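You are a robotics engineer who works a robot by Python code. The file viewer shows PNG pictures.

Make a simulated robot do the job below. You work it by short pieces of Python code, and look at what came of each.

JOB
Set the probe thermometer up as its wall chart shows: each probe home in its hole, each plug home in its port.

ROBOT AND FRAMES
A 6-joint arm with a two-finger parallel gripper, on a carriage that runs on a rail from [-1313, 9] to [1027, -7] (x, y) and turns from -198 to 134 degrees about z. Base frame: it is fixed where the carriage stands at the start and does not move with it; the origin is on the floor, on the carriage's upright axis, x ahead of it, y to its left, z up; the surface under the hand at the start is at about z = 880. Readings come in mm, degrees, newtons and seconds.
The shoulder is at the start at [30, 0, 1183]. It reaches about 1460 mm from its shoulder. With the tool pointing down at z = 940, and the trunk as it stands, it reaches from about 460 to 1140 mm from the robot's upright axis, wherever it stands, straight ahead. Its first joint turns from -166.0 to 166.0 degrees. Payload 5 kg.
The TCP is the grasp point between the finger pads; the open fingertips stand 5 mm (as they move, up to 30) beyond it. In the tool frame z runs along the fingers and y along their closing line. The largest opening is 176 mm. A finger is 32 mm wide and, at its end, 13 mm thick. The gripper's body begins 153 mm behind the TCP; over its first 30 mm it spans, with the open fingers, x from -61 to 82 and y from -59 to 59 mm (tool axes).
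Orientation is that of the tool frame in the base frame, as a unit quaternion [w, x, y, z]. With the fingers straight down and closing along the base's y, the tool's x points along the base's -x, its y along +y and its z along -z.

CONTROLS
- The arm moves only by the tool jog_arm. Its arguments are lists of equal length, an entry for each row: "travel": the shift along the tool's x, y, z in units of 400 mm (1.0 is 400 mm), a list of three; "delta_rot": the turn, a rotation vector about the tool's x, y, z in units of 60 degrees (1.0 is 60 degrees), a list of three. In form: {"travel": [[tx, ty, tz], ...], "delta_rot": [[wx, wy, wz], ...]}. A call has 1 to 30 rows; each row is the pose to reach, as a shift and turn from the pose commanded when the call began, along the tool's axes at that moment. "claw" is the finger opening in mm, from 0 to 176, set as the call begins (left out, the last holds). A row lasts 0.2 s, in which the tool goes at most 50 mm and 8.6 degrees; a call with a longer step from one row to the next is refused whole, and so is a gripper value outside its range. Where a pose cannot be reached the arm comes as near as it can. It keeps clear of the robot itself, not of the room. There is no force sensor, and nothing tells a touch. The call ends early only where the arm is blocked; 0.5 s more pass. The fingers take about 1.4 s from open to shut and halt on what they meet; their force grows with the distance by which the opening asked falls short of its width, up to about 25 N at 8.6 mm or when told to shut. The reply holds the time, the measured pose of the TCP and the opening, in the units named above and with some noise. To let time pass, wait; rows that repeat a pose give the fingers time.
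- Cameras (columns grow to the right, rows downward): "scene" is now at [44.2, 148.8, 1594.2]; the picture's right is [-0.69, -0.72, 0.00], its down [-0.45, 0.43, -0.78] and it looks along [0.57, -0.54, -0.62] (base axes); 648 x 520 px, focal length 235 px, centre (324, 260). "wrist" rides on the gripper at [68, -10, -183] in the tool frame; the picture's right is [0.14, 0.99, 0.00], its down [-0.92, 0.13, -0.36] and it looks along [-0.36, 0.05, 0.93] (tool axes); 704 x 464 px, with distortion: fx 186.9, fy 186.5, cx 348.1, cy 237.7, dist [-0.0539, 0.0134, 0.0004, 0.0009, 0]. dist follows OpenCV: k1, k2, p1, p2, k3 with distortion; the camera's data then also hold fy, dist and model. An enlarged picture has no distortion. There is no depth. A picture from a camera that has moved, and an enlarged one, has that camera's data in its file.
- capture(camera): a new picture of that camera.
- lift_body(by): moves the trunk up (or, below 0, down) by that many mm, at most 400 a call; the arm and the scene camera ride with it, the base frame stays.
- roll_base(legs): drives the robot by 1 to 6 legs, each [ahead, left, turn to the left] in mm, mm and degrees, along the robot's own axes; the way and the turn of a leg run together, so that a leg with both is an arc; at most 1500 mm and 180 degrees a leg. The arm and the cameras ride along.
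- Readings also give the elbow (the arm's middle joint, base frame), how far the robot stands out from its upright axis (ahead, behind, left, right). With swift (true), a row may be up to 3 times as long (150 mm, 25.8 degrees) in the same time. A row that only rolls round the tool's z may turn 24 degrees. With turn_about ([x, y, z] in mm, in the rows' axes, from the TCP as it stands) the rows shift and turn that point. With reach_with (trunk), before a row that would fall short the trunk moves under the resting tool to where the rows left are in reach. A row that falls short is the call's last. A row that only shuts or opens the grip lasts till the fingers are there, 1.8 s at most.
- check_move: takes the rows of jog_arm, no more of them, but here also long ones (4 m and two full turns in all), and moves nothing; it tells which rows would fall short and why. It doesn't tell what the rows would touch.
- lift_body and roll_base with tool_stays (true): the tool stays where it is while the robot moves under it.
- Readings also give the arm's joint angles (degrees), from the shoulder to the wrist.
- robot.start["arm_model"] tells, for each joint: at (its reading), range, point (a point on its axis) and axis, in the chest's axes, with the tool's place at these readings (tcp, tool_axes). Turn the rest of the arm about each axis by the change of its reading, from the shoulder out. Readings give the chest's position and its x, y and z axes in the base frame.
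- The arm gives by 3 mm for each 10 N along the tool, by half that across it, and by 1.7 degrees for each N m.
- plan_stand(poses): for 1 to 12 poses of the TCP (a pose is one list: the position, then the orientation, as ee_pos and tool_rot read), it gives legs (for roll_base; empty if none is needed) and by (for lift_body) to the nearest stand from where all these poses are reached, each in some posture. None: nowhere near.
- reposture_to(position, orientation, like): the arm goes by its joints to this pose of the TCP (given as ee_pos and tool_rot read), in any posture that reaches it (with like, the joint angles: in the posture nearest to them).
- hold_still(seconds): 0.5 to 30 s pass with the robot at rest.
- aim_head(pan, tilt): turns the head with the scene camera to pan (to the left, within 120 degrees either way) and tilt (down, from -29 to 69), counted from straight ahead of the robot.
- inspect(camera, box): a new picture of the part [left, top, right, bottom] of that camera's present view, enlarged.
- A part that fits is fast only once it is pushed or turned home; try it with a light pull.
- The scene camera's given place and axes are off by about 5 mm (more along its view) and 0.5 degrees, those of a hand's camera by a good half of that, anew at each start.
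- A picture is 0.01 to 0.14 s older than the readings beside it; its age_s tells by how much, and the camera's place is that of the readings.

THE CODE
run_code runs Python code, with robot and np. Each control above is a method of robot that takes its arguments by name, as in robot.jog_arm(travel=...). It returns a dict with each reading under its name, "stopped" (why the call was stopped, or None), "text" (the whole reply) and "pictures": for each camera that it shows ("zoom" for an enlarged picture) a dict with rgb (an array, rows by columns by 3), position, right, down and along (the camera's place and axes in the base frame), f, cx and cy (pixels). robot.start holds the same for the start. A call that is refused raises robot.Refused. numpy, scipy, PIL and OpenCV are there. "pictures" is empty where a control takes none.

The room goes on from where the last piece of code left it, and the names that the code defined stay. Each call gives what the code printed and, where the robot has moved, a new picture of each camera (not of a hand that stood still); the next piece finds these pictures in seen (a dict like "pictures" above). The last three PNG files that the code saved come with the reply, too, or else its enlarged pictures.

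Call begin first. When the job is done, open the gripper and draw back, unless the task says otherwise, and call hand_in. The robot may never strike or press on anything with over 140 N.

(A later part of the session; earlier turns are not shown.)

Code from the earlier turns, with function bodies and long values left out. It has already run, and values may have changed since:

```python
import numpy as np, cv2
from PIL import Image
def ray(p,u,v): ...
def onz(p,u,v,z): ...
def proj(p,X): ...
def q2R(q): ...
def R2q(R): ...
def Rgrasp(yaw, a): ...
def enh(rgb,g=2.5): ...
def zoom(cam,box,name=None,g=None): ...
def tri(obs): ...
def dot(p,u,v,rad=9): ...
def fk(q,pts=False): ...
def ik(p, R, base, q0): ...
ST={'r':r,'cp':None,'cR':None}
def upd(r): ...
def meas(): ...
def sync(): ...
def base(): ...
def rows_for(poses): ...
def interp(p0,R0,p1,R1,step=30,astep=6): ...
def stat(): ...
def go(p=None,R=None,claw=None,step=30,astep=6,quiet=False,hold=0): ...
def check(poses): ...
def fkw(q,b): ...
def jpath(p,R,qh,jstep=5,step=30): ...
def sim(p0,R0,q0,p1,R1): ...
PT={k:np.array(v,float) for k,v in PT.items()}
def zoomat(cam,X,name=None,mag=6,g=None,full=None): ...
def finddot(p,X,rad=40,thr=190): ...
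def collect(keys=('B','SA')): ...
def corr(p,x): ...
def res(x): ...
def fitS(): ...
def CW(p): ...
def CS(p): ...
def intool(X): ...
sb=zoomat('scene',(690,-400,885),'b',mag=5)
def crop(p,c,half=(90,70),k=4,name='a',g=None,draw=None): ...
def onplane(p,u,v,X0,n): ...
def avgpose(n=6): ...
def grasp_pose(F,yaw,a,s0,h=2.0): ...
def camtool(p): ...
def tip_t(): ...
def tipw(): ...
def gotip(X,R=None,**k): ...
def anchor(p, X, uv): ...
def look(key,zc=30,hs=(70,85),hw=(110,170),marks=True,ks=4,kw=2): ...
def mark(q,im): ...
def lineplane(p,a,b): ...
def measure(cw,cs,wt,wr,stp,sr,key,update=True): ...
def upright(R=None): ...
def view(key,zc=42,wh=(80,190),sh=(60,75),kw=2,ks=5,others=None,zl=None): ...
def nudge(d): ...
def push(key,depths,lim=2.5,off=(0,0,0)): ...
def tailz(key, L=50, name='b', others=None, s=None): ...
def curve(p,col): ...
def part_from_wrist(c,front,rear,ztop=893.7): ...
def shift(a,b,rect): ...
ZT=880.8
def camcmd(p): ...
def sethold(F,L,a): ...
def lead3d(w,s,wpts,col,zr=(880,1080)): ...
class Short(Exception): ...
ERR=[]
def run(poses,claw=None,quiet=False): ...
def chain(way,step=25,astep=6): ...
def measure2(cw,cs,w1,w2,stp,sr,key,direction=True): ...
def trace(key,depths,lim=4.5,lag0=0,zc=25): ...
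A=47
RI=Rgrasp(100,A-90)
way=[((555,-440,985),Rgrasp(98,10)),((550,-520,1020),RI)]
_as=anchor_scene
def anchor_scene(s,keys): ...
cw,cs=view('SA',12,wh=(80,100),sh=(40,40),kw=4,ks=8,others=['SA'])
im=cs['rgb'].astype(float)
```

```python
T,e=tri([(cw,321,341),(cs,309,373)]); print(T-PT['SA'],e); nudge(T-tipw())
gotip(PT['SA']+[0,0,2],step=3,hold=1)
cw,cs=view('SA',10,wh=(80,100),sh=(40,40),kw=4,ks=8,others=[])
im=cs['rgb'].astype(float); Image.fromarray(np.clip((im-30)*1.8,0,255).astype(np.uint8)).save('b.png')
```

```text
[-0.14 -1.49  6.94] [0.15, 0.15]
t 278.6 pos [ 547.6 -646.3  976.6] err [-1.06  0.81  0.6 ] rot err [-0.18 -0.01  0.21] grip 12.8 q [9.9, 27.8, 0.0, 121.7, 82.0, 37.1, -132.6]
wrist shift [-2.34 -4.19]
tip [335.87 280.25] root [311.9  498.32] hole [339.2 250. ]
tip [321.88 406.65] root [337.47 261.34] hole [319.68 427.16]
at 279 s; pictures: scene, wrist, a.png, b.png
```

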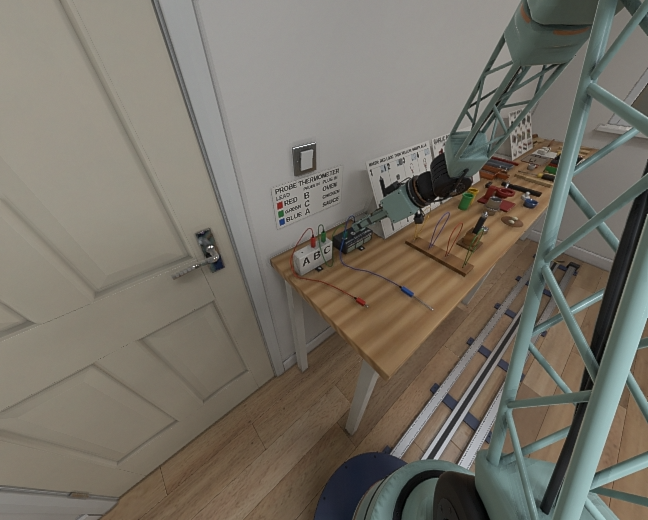

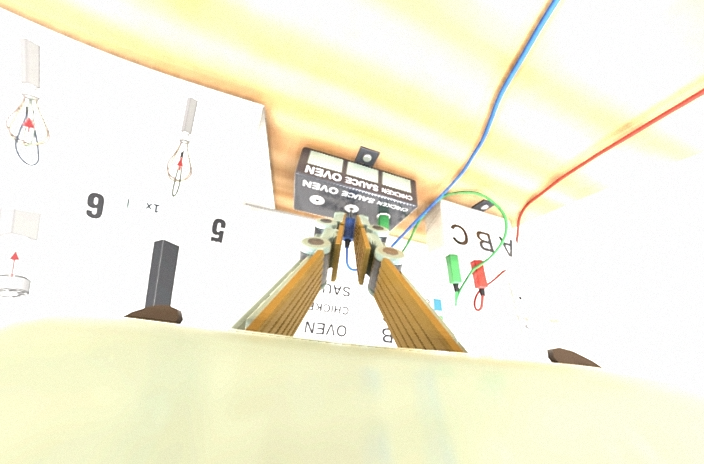

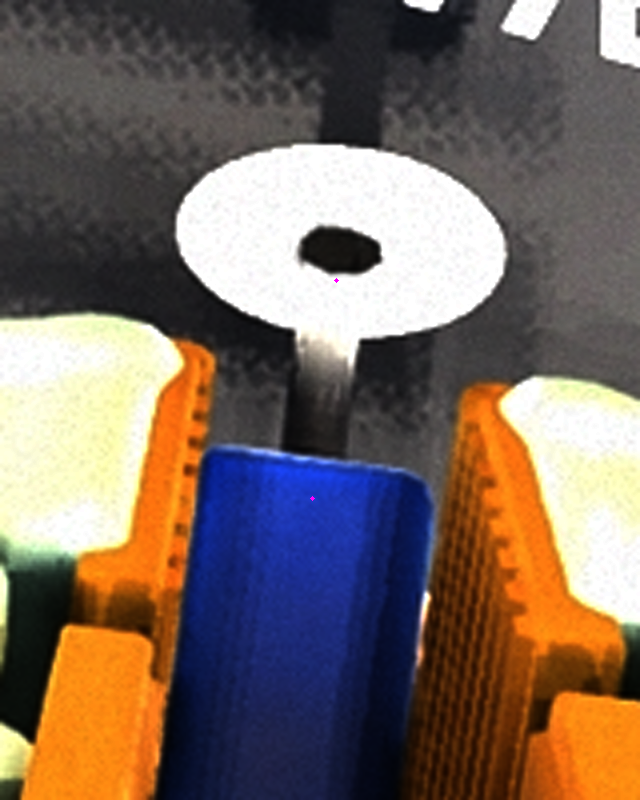

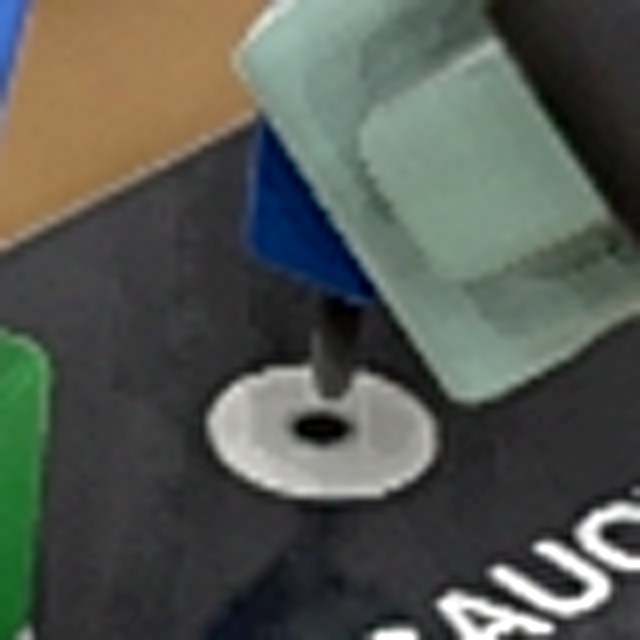

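```python
T,e=tri([(cw,332,286),(cs,329.7,401)]); print(T-PT['SA'],e); nudge((T-tipw())*0.6)
d,tot=trace('SA',[0,2,4,6,8,10,12,14,16,18,20],lim=5)
cw,cs=view('SA',16,wh=(80,100),sh=(45,45),kw=4,ks=8,others=[])
```

```text
[-0.28  0.49  2.73] [0.04, 0.04]
cmd 0 seen 0.6 read err [-1.24 -0.19 -0.77] rot [-0.15  0.02  0.27] 12.8
cmd 2 seen 2.6 read err [-1.64 -0.19  0.73] rot [-0.15  0.02  0.27] 12.8
cmd 4 seen 4.2 read err [-2.44  0.71  0.33] rot [-0.06 -0.14  0.52] 12.8
cmd 6 seen 5.2 read err [-1.14  2.11  1.93] rot [-0.26  0.06  0.17] 12.8
cmd 8 seen 7.5 read err [-2.04  0.31  0.93] rot [-0.33 -0.02  0.2 ] 12.8
cmd 10 seen 8.6 read err [-0.84  0.21  1.83] rot [-0.34  0.13  0.14] 12.8
cmd 12 seen 10.2 read err [-1.94 -0.49  2.83] rot [-0.22 -0.06  0.3 ] 12.8
cmd 14 seen 11.6 read err [-1.14  2.01  4.63] rot [-0.67  0.13  0.21] 12.8
cmd 16 seen 14.9 read err [-0.74  1.31  3.73] rot [-0.4  -0.04  0.38] 12.8
cmd 18 seen 15.8 read err [-2.54  0.51  4.03] rot [-0.51 -0.01  0.28] 12.8
cmd 20 seen 16.0 read err [-2.54  0.61  5.93] rot [-0.52  0.05  0.43] 12.8
no wrist anchor
tip [ 390.65 -175.15] root [365.87  40.19] hole [354.85 135.88]
tip [326.47 734.94] root [341.48 594.4 ] hole [348.01 533.27]
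at 284 s; pictures: scene, wrist, a.png, b.png
```

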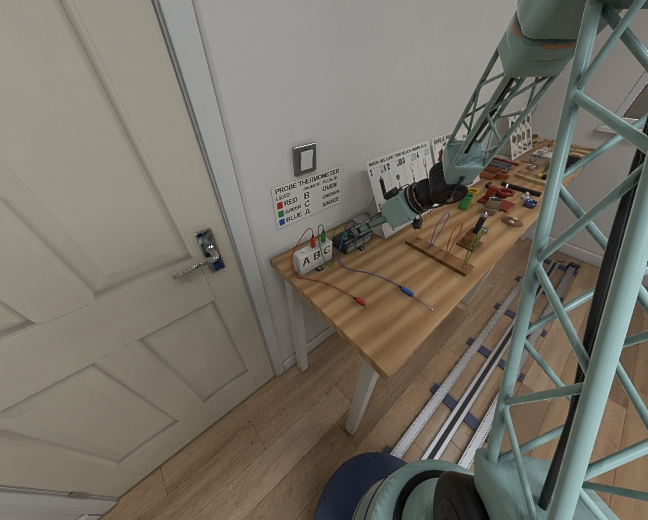

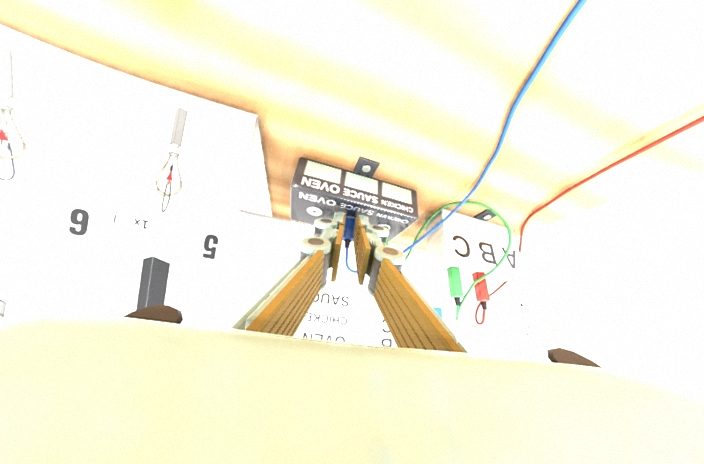

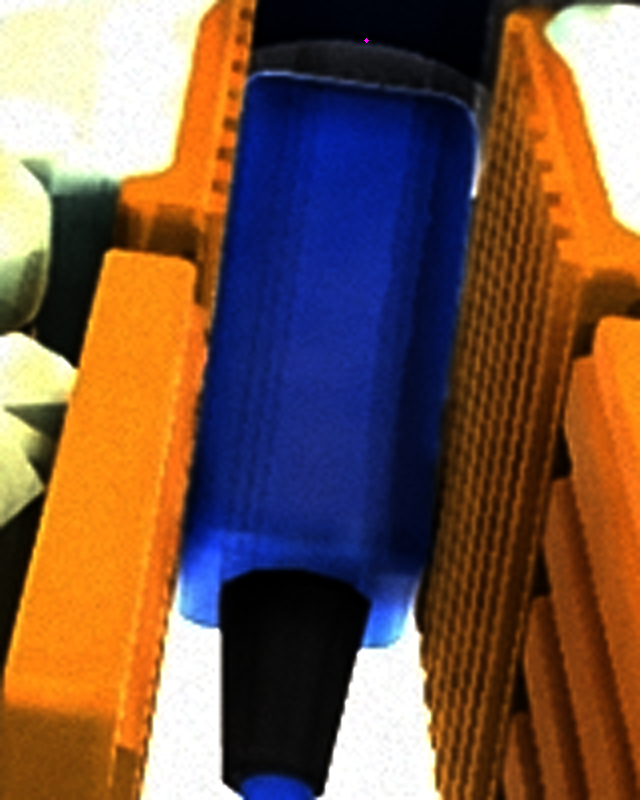

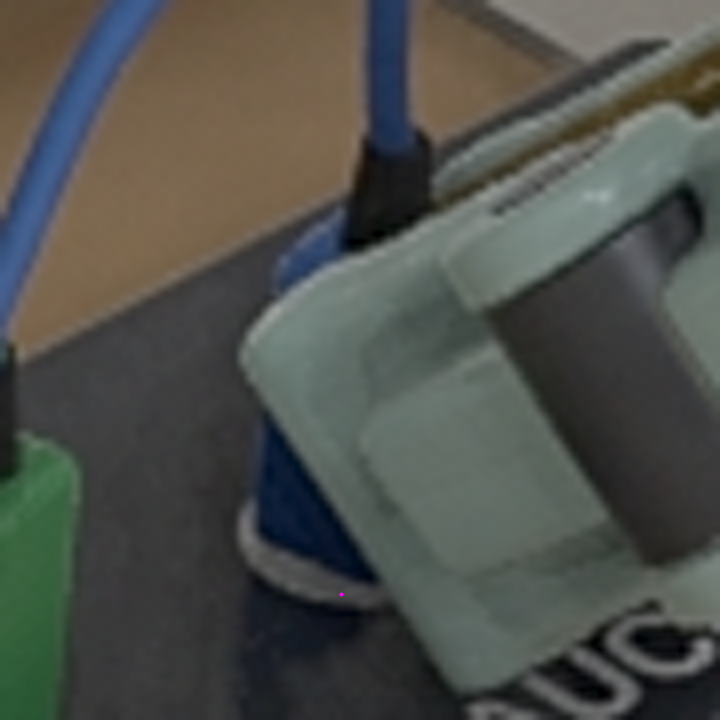

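```python
trace('SA',[15,13,15],lag0=d-tot)
go(claw=24,hold=3)
go(ST['cp']-ST['cR'][:,2]*50,step=6,quiet=True)
go(ST['cp']+[0,40,60],step=15,hold=1)
tailz('SA',L=38,name='a',others=['OV'])
zoomat('scene',(690,-560,930),'b',mag=3)
sg=CS(zoomat('scene',(690,-400,887),'c',mag=5))
```

```text
cmd 15 seen 15.6 read err [-2.54  0.31  1.13] rot [-0.26  0.03  0.53] 12.8
cmd 13 seen 15.4 read err [-2.54  0.11 -0.67] rot [0.21 0.05 0.27] 12.8
cmd 15 seen 15.8 read err [-2.44  0.21  1.33] rot [0.09 0.15 0.32] 12.8
t 287.2 pos [ 548.  -647.1  958.8] err [-0.84  0.31  0.23] rot err [0.03 0.07 0.35] grip 24.1 q [9.8, 29.2, 0.0, 122.2, 84.3, 36.7, -135.6]
t 291.1 pos [ 542.3 -574.5 1056.7] err [-0.61 -0.68  1.57] rot err [0.03 0.07 0.35] grip 24.1 q [15.7, 19.6, 0.0, 122.9, 69.7, 41.8, -123.1]
scene shift [[0.14, 0.01]]
at 291 s; pictures: scene, wrist, a.png, b.png, c.png
```

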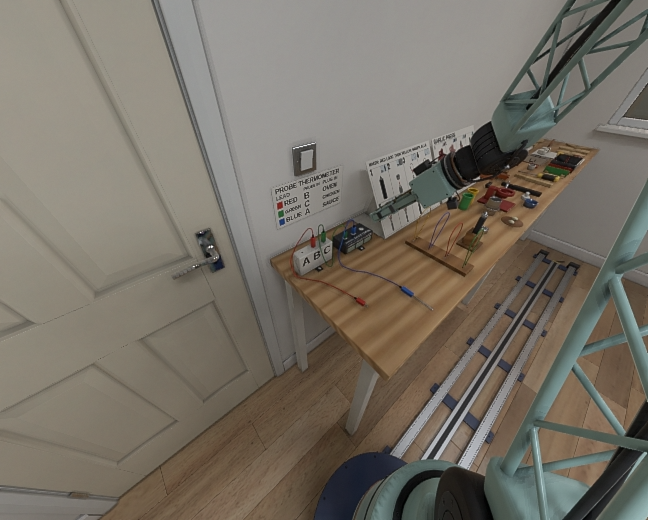

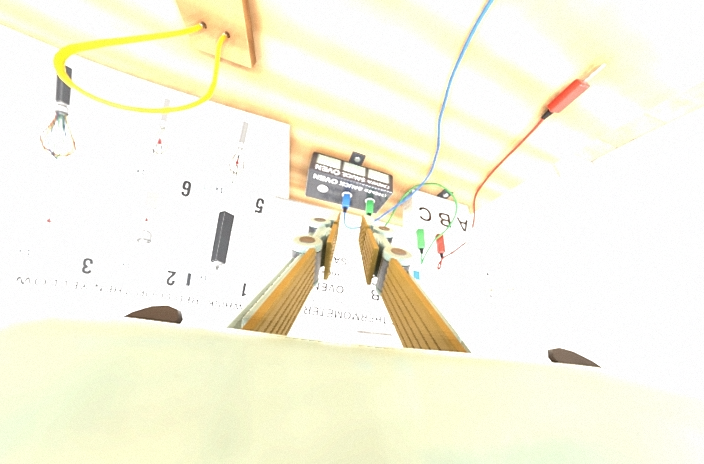

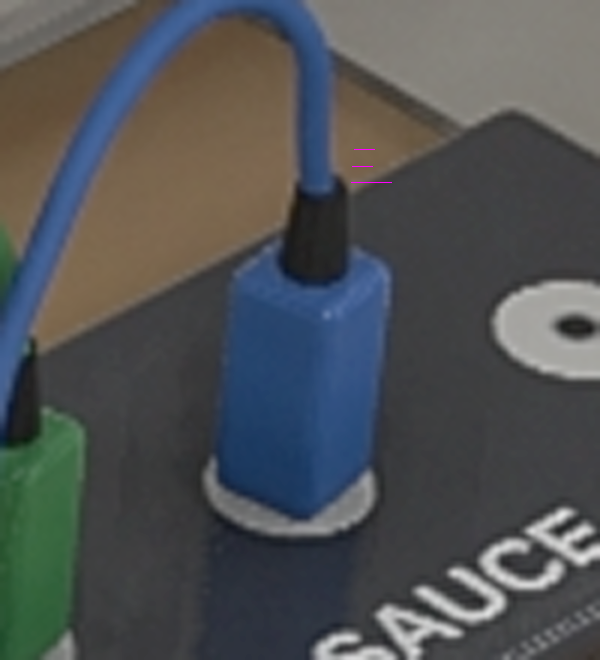

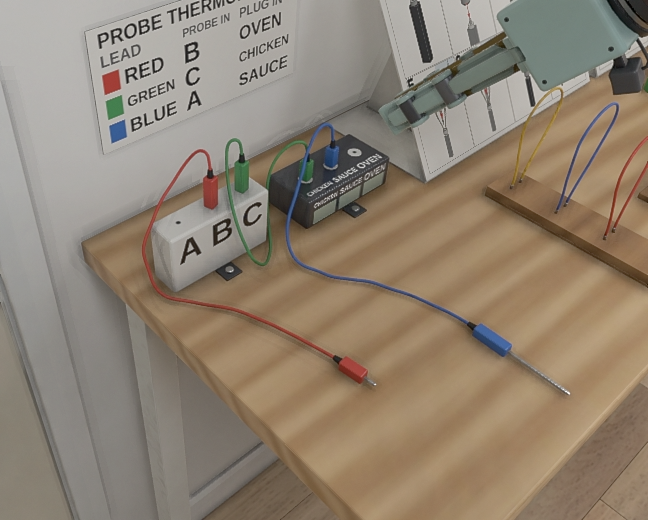

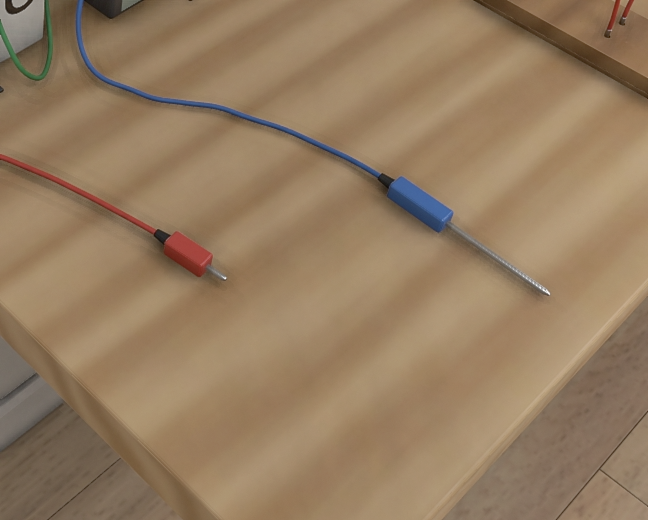

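```python
t_=onz(sg,226,278,887.6); b_=onz(sg,158,234,887.6); dv=(t_-b_); yaw=np.degrees(np.arctan2(dv[1],dv[0])); F=t_-14*dv/np.linalg.norm(dv); print(F,yaw,np.linalg.norm(dv))
A=40; s0=32*np.cos(np.radians(A))+2
gp,gR=grasp_pose(F,yaw,A,s0,h=0.4)
way=[((660,-480,1090),Rgrasp(102,0)),(gp+[-10,10,90],gR),(gp+[0,0,20],gR)]
check(chain(way,40,8))
go(*way[0],claw=34,step=25,astep=4,quiet=True)
go(*way[1],step=20,astep=4,quiet=True)
go(*way[2],step=10,hold=2)
wa=CW(zoomat('wrist',F-[0,14,0],None,mag=6));
c1=crop(wa,proj(wa,F-[-2,14,-3]),half=(130,120),k=3,name='a',g=2)
zoomat('scene',(760,-560,980),'b',mag=2.5);
```

```text
[ 745.5 -436.2  887.6] 97.54010971079319 49.39610732211963
every row is in reach
t 298.9 pos [ 747.5 -469.   934.5] err [-2.32 -0.18  0.8 ] rot err [0.03 0.02 0.23] grip 33.8 q [-22.9, 33.7, 0.0, 114.4, -17.3, 70.0, -14.1]
at 299 s; pictures: scene, wrist, a.png, b.png
```

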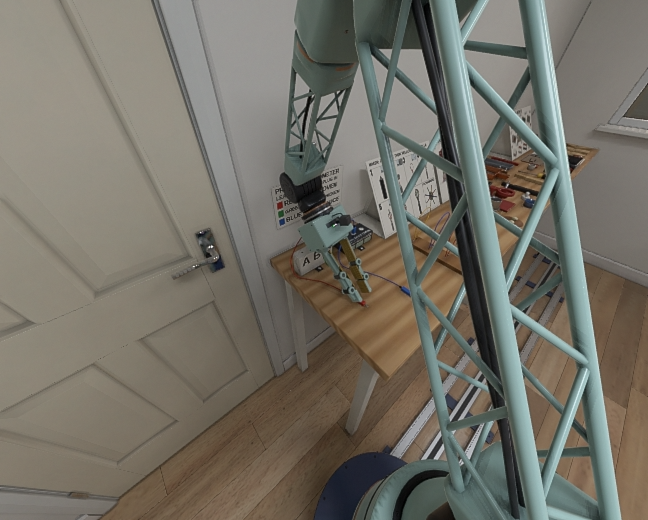

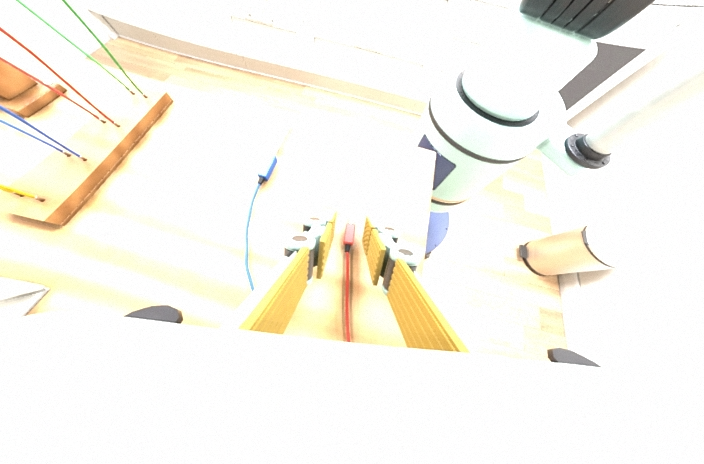

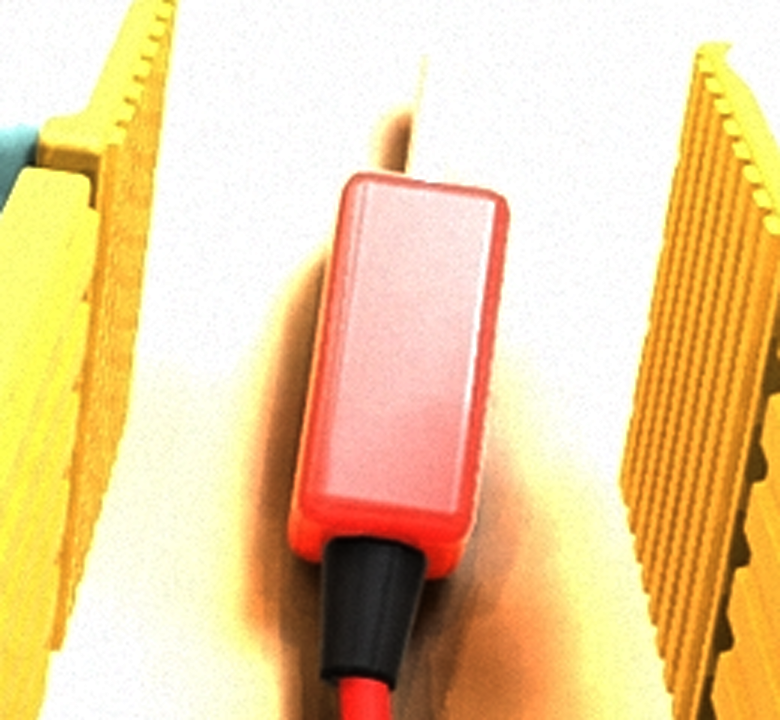

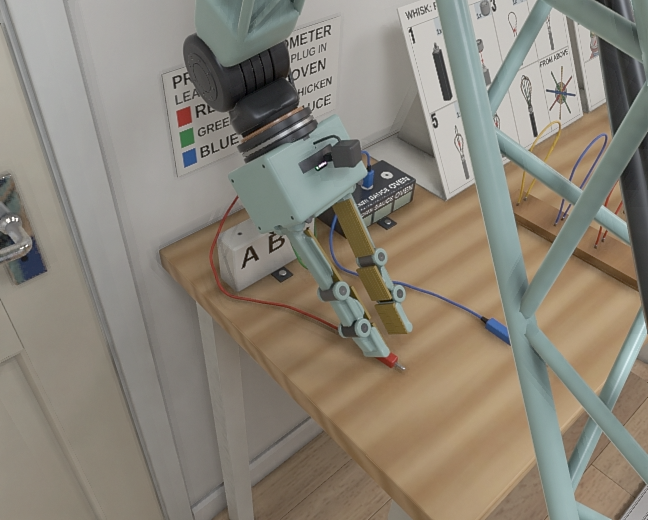

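```python
import glob,os
fs_=sorted(glob.glob('*_zoom.png'),key=os.path.getmtime); print(len(fs_),Image.open(fs_[-1]).info)
pz=CS(zoomat('scene',(600,-640,950),None,mag=4))
p_=np.array([548.5,-648.6,980.9]);R_=Rgrasp(100,-43)
for n,uv in dict(bodyFT=(431,105),bodyFB=(485,193),box_ft=(449,62),box_rt=(497,29),box_fb=(462,80),box_rb=(506,50)).items():
    print(n,[ (R_.T@(onplane(pz,*uv,p_+R_[:,1]*y,R_[:,1])-p_)).round().tolist() for y in (59,30,15,0)])
for X in [(747,-673,1011),(747,-667,1001),(750,-685,1030),(702,-673,1011),(707,-679,1030)]:
    print(X,(gR.T@(np.array(X)-gp)).round())
```

```text
Traceback (most recent call last):
  File "code83", line 3, in <module>
    fs_=sorted(glob.glob('*_zoom.png'),key=os.path.getmtime); print(len(fs_),Image.open(fs_[-1]).info)
                                                                                        ~~~^^^^
IndexError: list index out of range
at 299 s; pictures: none, as the robot has not moved
```

```python
pz=CS(zoomat('scene',(600,-640,950),None,mag=4))
p_=np.array([548.5,-648.6,980.9]);R_=Rgrasp(100,-43)
for n,uv in dict(bodyFT=(431,105),bodyFB=(485,193),box_ft=(449,62),box_rt=(497,29),box_fb=(462,80),box_rb=(506,50)).items():
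    print(n,[ (R_.T@(onplane(pz,*uv,p_+R_[:,1]*y,R_[:,1])-p_)).round().tolist() for y in (59,30,15,0)])
for X in [(747,-673,1011),(747,-667,1001),(750,-685,1030),(702,-673,1011),(707,-679,1030)]:
    print(X,(gR.T@(np.array(X)-gp)).round())
```

```text
bodyFT [[-38.0, 59.0, -167.0], [-37.0, 30.0, -146.0], [-36.0, 15.0, -136.0], [-35.0, 0.0, -125.0]]
bodyFB [[37.0, 59.0, -166.0], [42.0, 30.0, -145.0], [45.0, 15.0, -134.0], [48.0, 0.0, -124.0]]
box_ft [[-56.0, 59.0, -198.0], [-56.0, 30.0, -179.0], [-56.0, 15.0, -169.0], [-55.0, 0.0, -159.0]]
box_rt [[-57.0, 59.0, -241.0], [-56.0, 30.0, -223.0], [-56.0, 15.0, -215.0], [-56.0, 0.0, -206.0]]
box_fb [[-41.0, 59.0, -199.0], [-40.0, 30.0, -180.0], [-39.0, 15.0, -170.0], [-38.0, -0.0, -160.0]]
box_rb [[-42.0, 59.0, -238.0], [-41.0, 30.0, -221.0], [-40.0, 15.0, -212.0], [-40.0, -0.0, -203.0]]
(747, -673, 1011) [ -92.  -30. -204.]
(747, -667, 1001) [ -94.  -29. -193.]
(750, -685, 1030) [ -89.  -28. -227.]
(702, -673, 1011) [ -88.  -74. -201.]
(707, -679, 1030) [ -81.  -70. -219.]
at 299 s; pictures: 655_zoom.png
```

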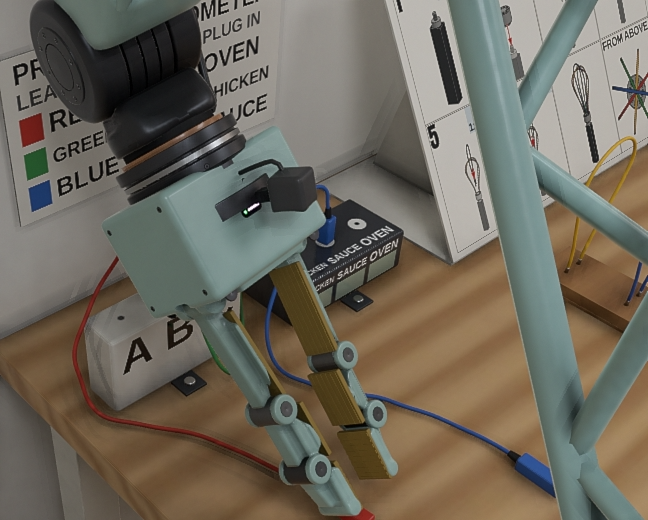

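```python
F1,yaw1,L=part_from_wrist(c1,(429,180),(385,519),ztop=893.4)
F,yaw,L=part_from_wrist(camcmd(c1),(429,180),(385,519),ztop=ZT+12.3)
print(np.mean(ERR[-5:],0))
gp,gR=grasp_pose(F,yaw,A,s0,h=0.0); print(gp-ST['cp'])
go(gp+[0,0,8],gR,step=5,quiet=True)
go(gp,step=3,hold=1)
go(claw=0,hold=4)
sethold(F,14.0,A)
go(ST['cp']+[0,4,12],step=4,hold=5)
zoomat('wrist',F-[0,10,-12],'b',mag=6,g=2)
zoomat('scene',F,'c',mag=6);
```

```text
F [ 746.63 -436.52  893.4 ] B [ 749.89 -462.84  893.4 ] len 26.5 yaw 97.1
F [ 748.17 -438.07  893.1 ] B [ 751.3 -464.5  893.1] len 26.6 yaw 96.7
[-1.77  0.2   0.97  0.08  0.16  0.23]
[  2.22  -1.93 -20.4 ]
t 301.0 pos [ 750.  -468.9  912.8] err [-2.03  1.84 -0.5 ] rot err [ 0.26 -0.01 -0.03] grip 33.8 q [-22.9, 35.4, 0.0, 114.6, -16.9, 68.5, -13.0]
t 302.5 pos [ 750.  -468.9  912.8] err [-2.03  1.84 -0.5 ] rot err [ 0.26 -0.01 -0.03] grip 12.7 q [-22.8, 35.4, 0.0, 114.6, -16.9, 68.4, -13.0]
{'F': array([ 8.36,  0.2 , 41.22]), 's': array([0.77, 0.  , 0.64]), 'L': 14.0}
t 304.4 pos [ 750.5 -465.7  926.8] err [-1.53  1.04  1.5 ] rot err [ 0.26 -0.01 -0.03] grip 12.7 q [-22.7, 34.2, 0.0, 114.8, -16.9, 69.3, -13.4]
at 304 s; pictures: scene, wrist, b.png, c.png
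```

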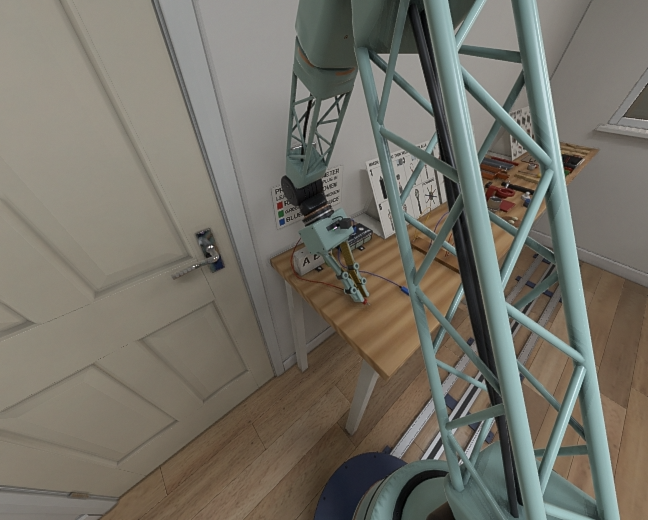

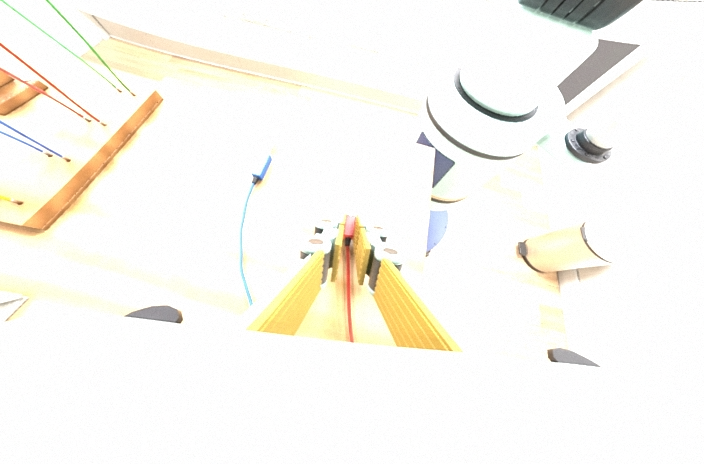

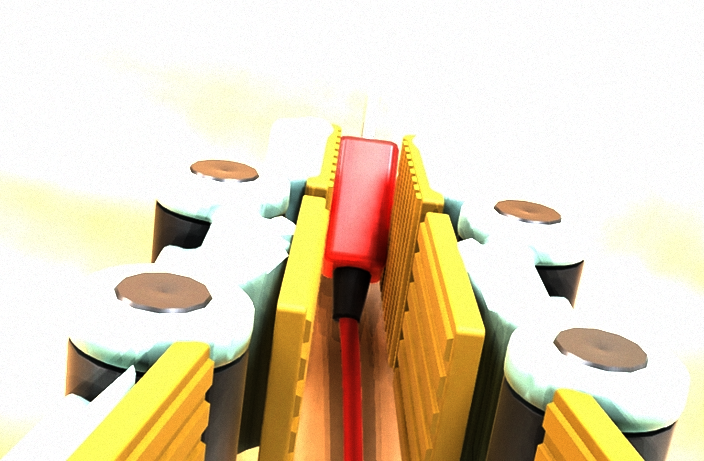

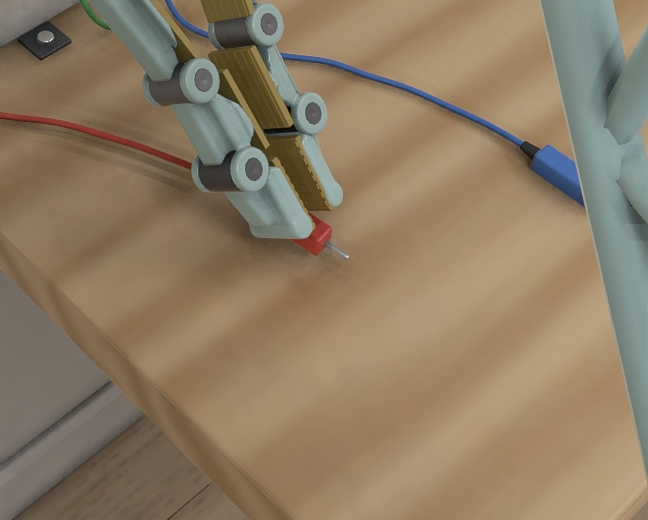

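```python
way=[((725,-460,1050),Rgrasp(100,20)),((690,-440,1150),Rgrasp(102,10))]
check(chain(way,40,8))
go(*way[0],step=12,astep=4)
zoomat('scene',(740,-580,990),'a',mag=2.8)
go(*way[1],step=10,astep=4,hold=2)
zoomat('scene',(740,-580,1020),'b',mag=2.8);
```

```text
every row is in reach
t 307.1 pos [ 722.6 -460.3 1050.4] err [-2.4 -0.3  0.4] rot err [0.52 0.16 0.07] grip 12.7 q [-16.7, 16.6, 0.0, 117.6, -12.7, 63.5, -26.6]
t 309.7 pos [ 687.2 -439.  1150. ] err [-2.8  1.   0. ] rot err [ 0.26  0.13 -0.18] grip 12.7 q [-9.3, 7.2, 0.0, 114.6, -7.8, 66.0, -39.7]
at 310 s; pictures: scene, wrist, a.png, b.png
```

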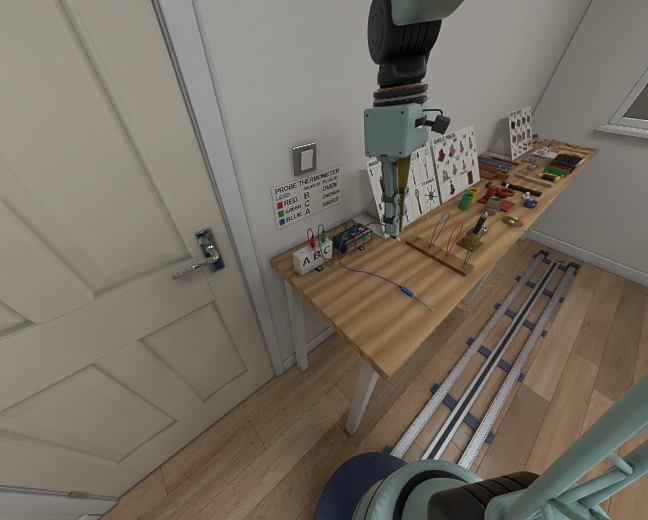

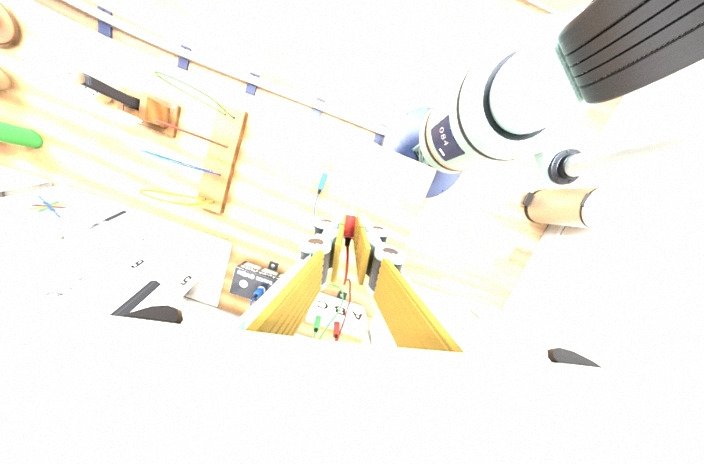

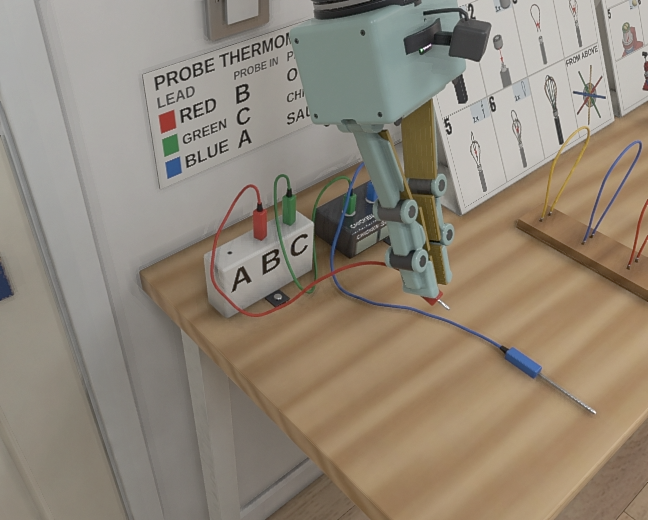

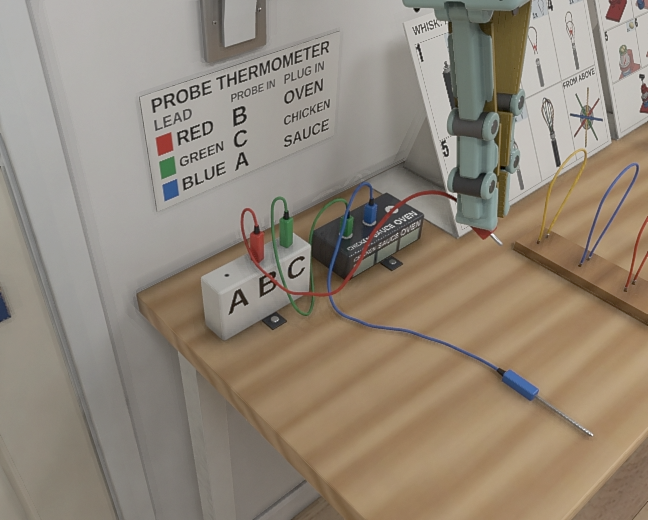

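```python
RI=Rgrasp(95,A-90)
nudge((0,0,0))
way=[((620,-510,1110),Rgrasp(100,-20)),((545,-560,1045),RI),(PT['OV']+[0,50,32]-RI@tip_t(),RI),(PT['OV']+[0,0,-20]-RI@tip_t(),RI)]
check(chain(way,40,8))
go(*way[0],step=12,astep=4,quiet=True)
go(*way[1],step=12,astep=3,hold=1)
zoomat('scene',(640,-600,970),'a',mag=3)
go(*way[2],step=8,hold=1)
zoomat('scene',(620,-600,960),'b',mag=3);
```

```text
every row is in reach
t 314.7 pos [ 543.8 -559.4 1045. ] err [-1.2  0.6  0. ] rot err [0.09 0.18 0.37] grip 12.7 q [18.5, 20.1, 0.0, 129.5, 86.5, 43.8, -138.9]
t 317.0 pos [ 503.7 -595.5 1005. ] err [-1.65  0.27 -0.73] rot err [ 0.17  0.05 -0.1 ] grip 12.7 q [17.4, 26.3, 0.0, 124.9, 89.4, 43.1, -141.1]
at 317 s; pictures: scene, wrist, a.png, b.png
```

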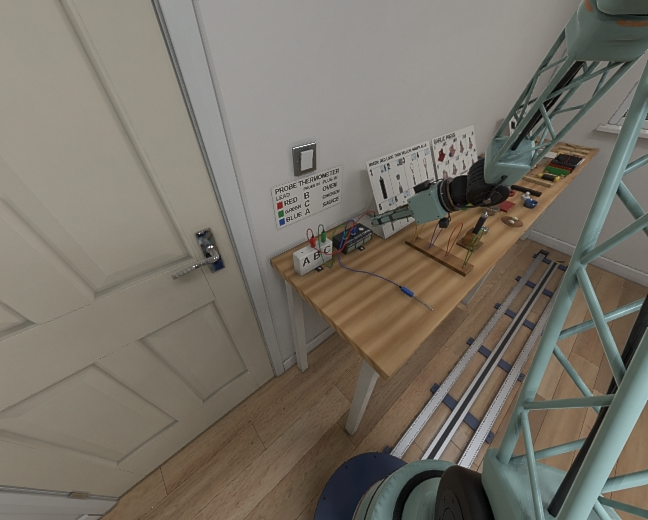

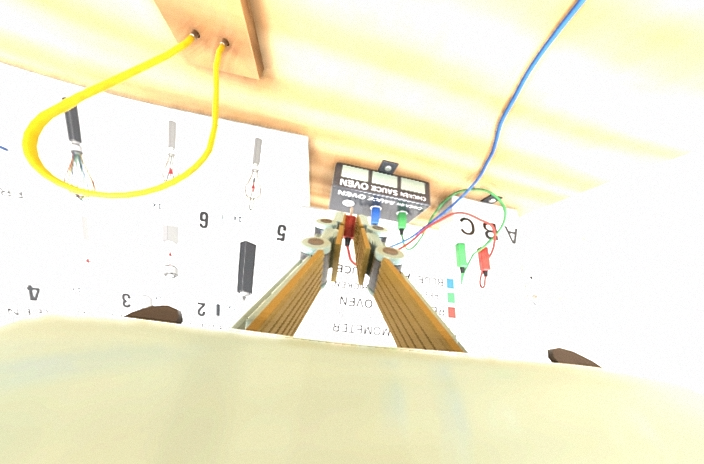

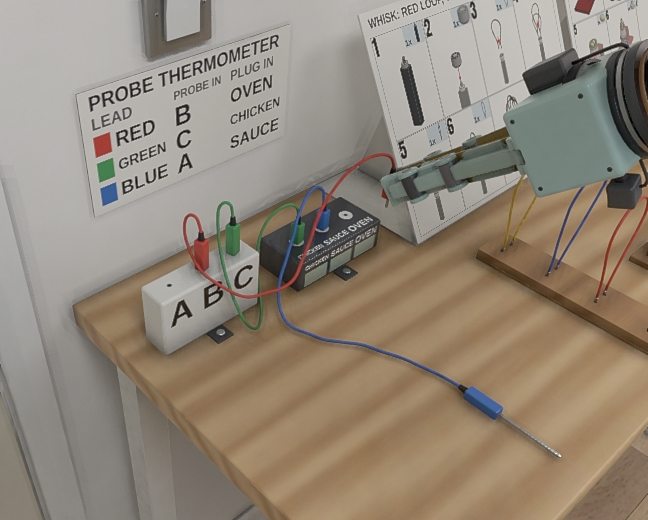

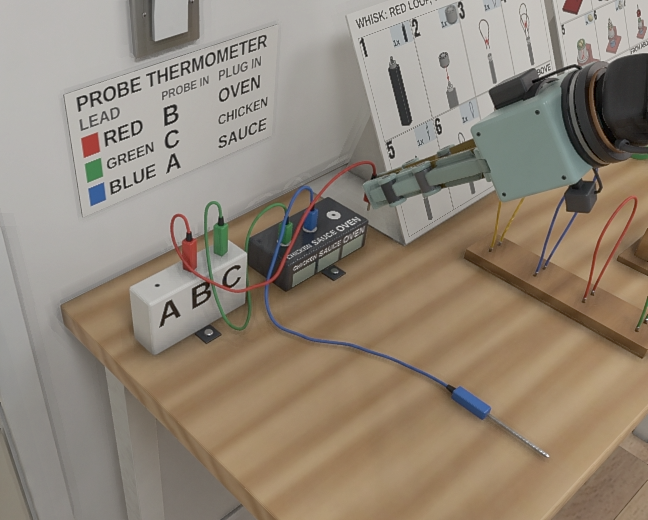

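```python
nudge((-1.5,1.5,0))
gotip(PT['OV']+[0,22,14],step=6,quiet=True)
gotip(PT['OV']+[0,0,6],step=5,hold=2)
zoomat('scene',(580,-620,960),'c',mag=3.5)
cw,cs=view('OV',12,wh=(80,100),sh=(40,40),kw=4,ks=8,others=['OV'])
im=cs['rgb'].astype(float); Image.fromarray(np.clip((im-30)*1.8,0,255).astype(np.uint8)).save('b.png')
```

```text
t 320.1 pos [ 505.4 -647.3  979.3] err [-1.45 -0.03 -0.43] rot err [ 0.17  0.05 -0.1 ] grip 12.7 q [13.3, 29.8, 0.0, 122.3, 94.0, 41.1, -142.4]
wrist shift [2.66 0.22]
scene shift [[0.13, -0.05]]
tip [337.33 304.91] root [309.19 539.74] hole [349.06 207.06]
tip [322.75 390.12] root [342.06 245.31] hole [314.6  451.28]
at 320 s; pictures: scene, wrist, c.png, a.png, b.png
```

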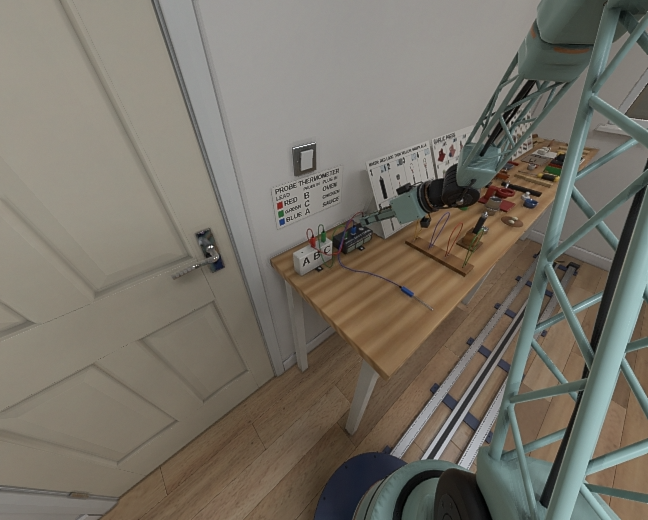

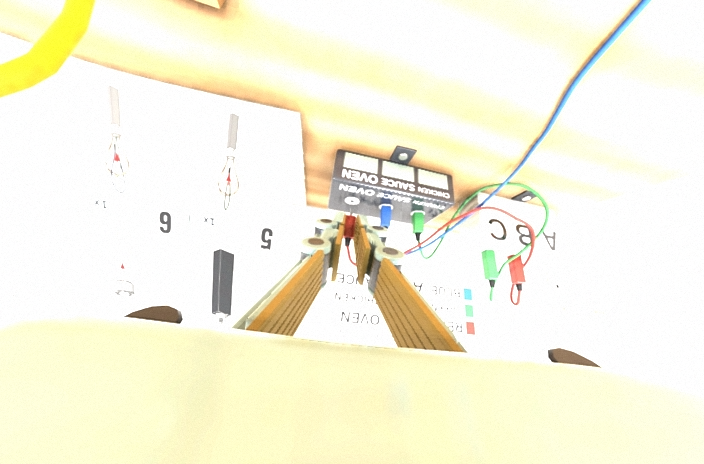

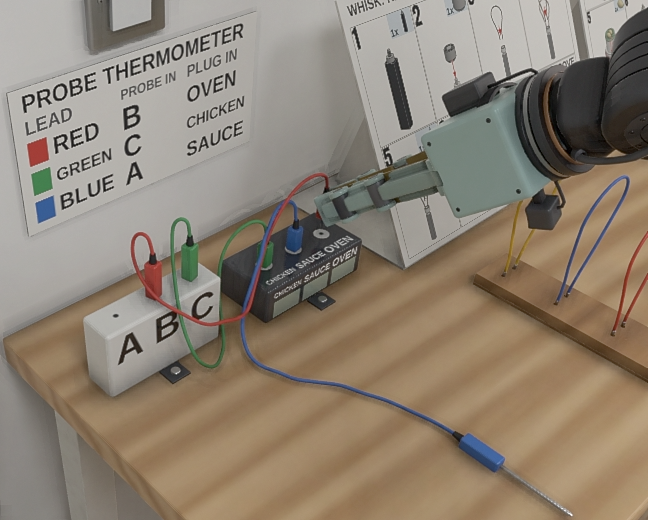

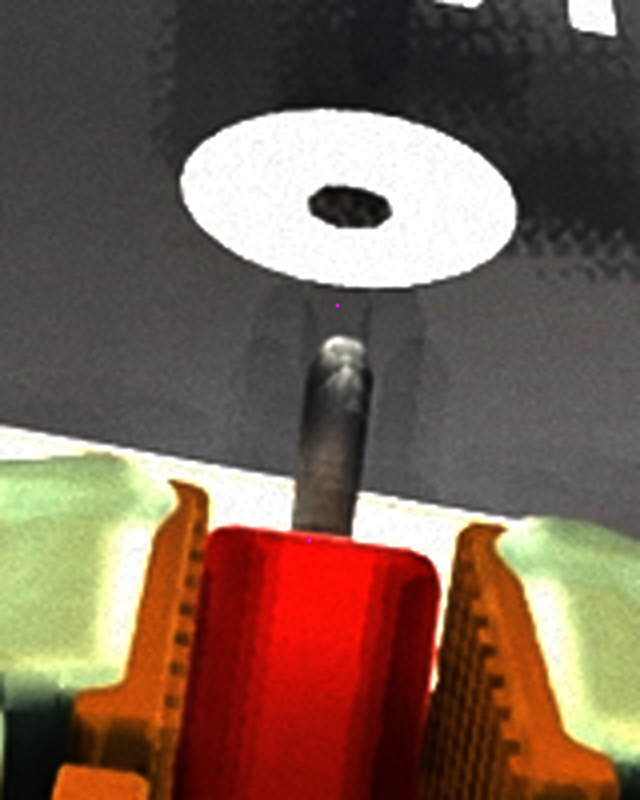

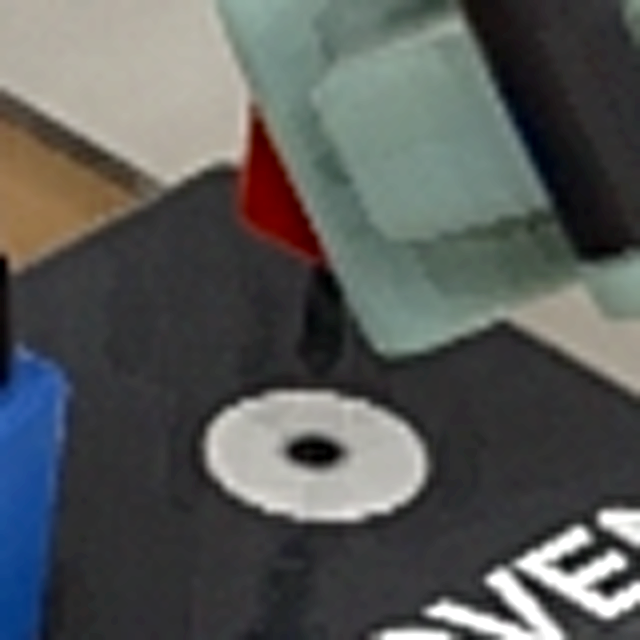

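```python
wfull=CW(seen['wrist'])
# yellow loop: lies in an upright plane over its two feet; intersect wrist rays with the earlier unobstructed head view
sy=CS(sb); print(onz(wfull,60,50,1000),onz(wfull,10,78,1010))
sY=CS(zoomat('scene',(380,-500,960),'c',mag=5))
im=sY['rgb'].astype(int); my=(im[...,0]>130)&(im[...,1]>100)&(im[...,2]<50)
for u,v in [(80,5),(72,30),(55,55),(30,72),(5,80)]:
    o,dv=ray(wfull,u,v); hit=[]
    for t in np.arange(30,300,1.):
        a,b_=proj(sY,o+dv*t)
        if 0<=a<647 and 0<=b_<519 and my[int(round(b_)),int(round(a))]: hit.append(t)
    if hit:
        X=o+dv*np.median(hit); print((u,v),X,'in tool at full depth',ST['cR'].T@(X-(ST['cp']-[0,0,24])))
T,e=tri([(cw,345,338),(cs,318,376)]); print(T-PT['OV'],e); nudge((T-tipw())*0.85)
```

```text
[ 413.28 -504.21 1000.  ] [ 408.57 -506.06 1010.  ]
(80, 5) [ 421.61 -497.63  994.39] in tool at full depth [  70.98  -71.87 -144.74]
[ 0.68 -0.16  7.7 ] [0.09, 0.09]
at 320 s; pictures: c.png
```

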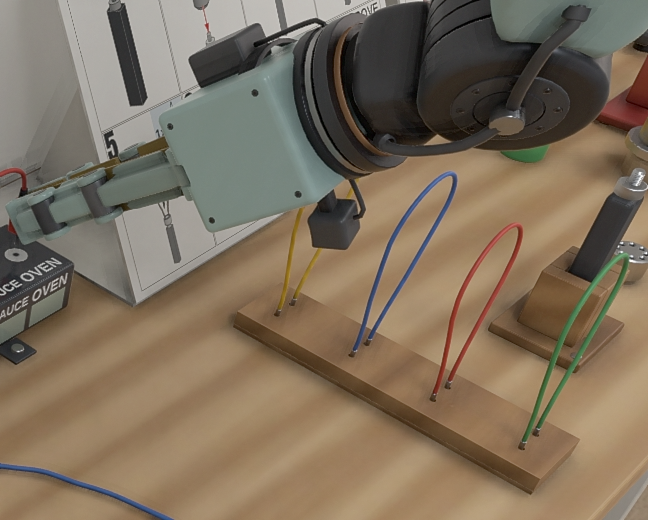

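```python
gotip(PT['OV']+[0,0,5],Rgrasp(92,A-90),step=3,astep=1,quiet=True)
gotip(PT['OV']+[0,0,2],step=3,hold=1)
cw,cs=view('OV',10,wh=(80,100),sh=(40,40),kw=4,ks=8,others=[])
im=cs['rgb'].astype(float); Image.fromarray(np.clip((im-30)*1.8,0,255).astype(np.uint8)).save('b.png')
```

```text
t 321.7 pos [ 506.9 -646.7  973.1] err [-0.68  0.39 -1.19] rot err [ 0.06 -0.06  0.35] grip 12.7 q [12.8, 29.8, 0.0, 123.9, 99.1, 40.0, -145.1]
wrist shift [-6.29 -2.85]
tip [338.69 269.13] root [311.74 505.15] hole [342.46 236.15]
tip [316.69 405.54] root [335.9  261.54] hole [313.98 425.87]
at 322 s; pictures: scene, wrist, a.png, b.png
```

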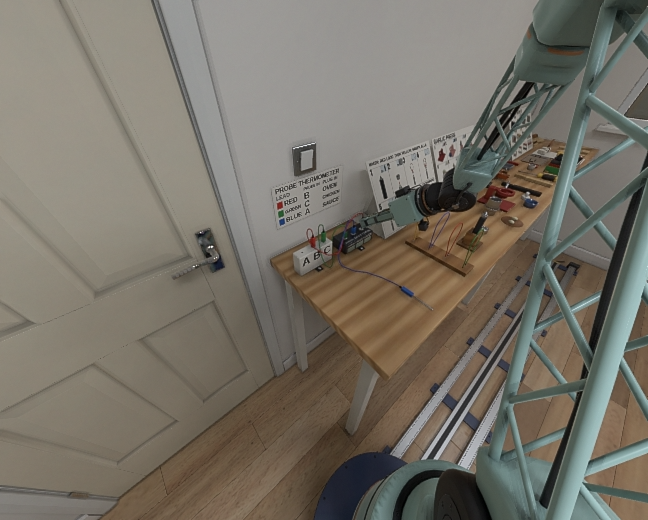

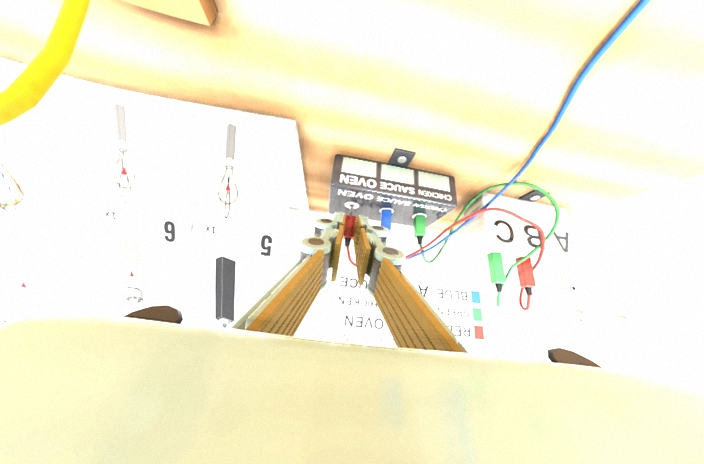

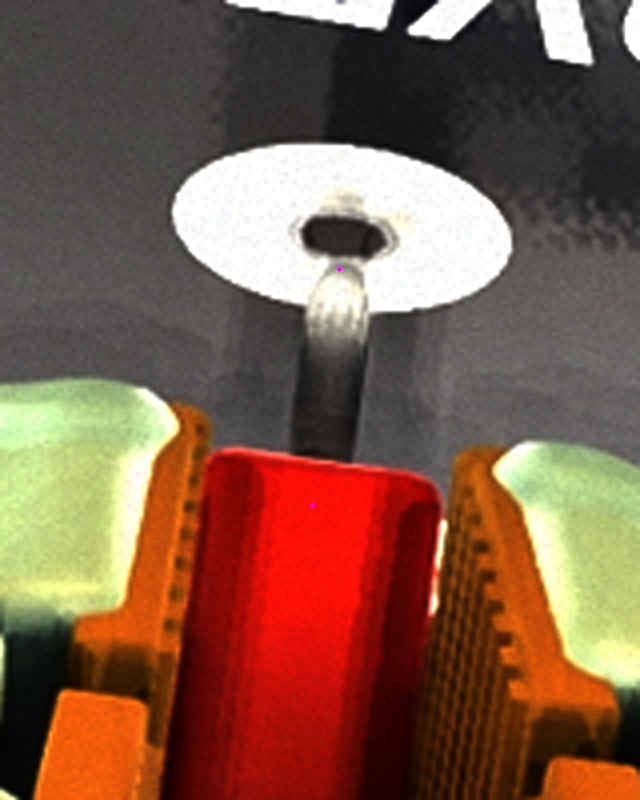

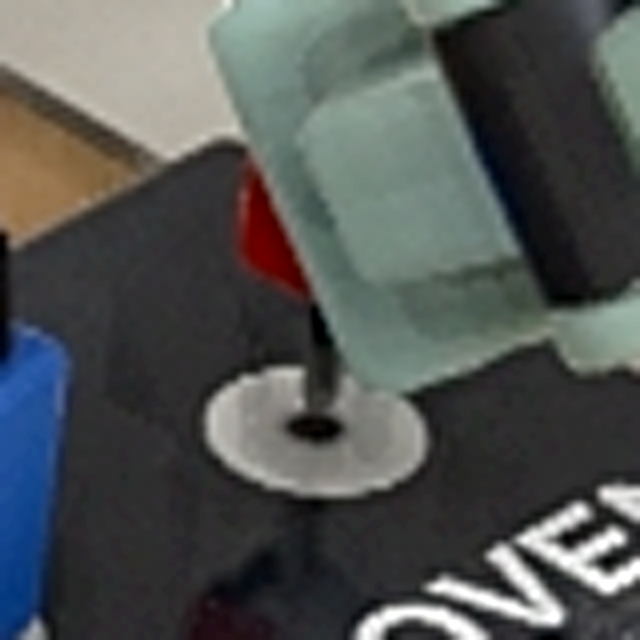

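```python
nudge((0.05,0.15,-0.3))
d,tot=trace('OV',[0,2,4,6,8,10,12,14,16,18,20],lim=5)
cw,cs=view('OV',16,wh=(80,100),sh=(45,45),kw=4,ks=8,others=[])
```

```text
cmd 0 seen -0.5 read err [-0.33  0.64  0.71] rot [ 0.06 -0.06  0.35] 12.7
cmd 2 seen 1.4 read err [-0.83 -0.66 -0.19] rot [ 0.14 -0.14  0.39] 12.7
cmd 4 seen 3.3 read err [-0.93  1.14  2.01] rot [-0.23  0.01  0.32] 12.7
cmd 6 seen 4.7 read err [-1.33 -0.46  1.41] rot [-0.3  -0.07  0.35] 12.7
cmd 8 seen 7.1 read err [-1.53  0.84  1.51] rot [-0.23  0.01  0.32] 12.7
cmd 10 seen 8.6 read err [-0.93  1.14  2.31] rot [-0.38  0.    0.32] 12.7
cmd 12 seen 10.0 read err [-1.13  0.94  2.71] rot [-0.3  -0.22  0.42] 12.7
cmd 14 seen 10.9 read err [-1.43 -0.56  2.91] rot [-0.37 -0.14  0.39] 12.7
cmd 16 seen 12.5 read err [-2.03 -0.36  3.71] rot [-0.52  0.07  0.29] 12.7
cmd 18 seen 13.9 read err [-2.73  1.74  3.71] rot [-0.48  0.04  0.21] 12.7
cmd 20 seen 14.2 read err [-2.63  1.94  5.61] rot [-0.78  0.18  0.33] 12.7
no wrist anchor
tip [ 396.57 -218.75] root [368.46  15.63] hole [356.09 118.81]
tip [318.29 734.1 ] root [336.85 594.76] hole [344.91 534.18]
at 327 s; pictures: scene, wrist, a.png, b.png
```

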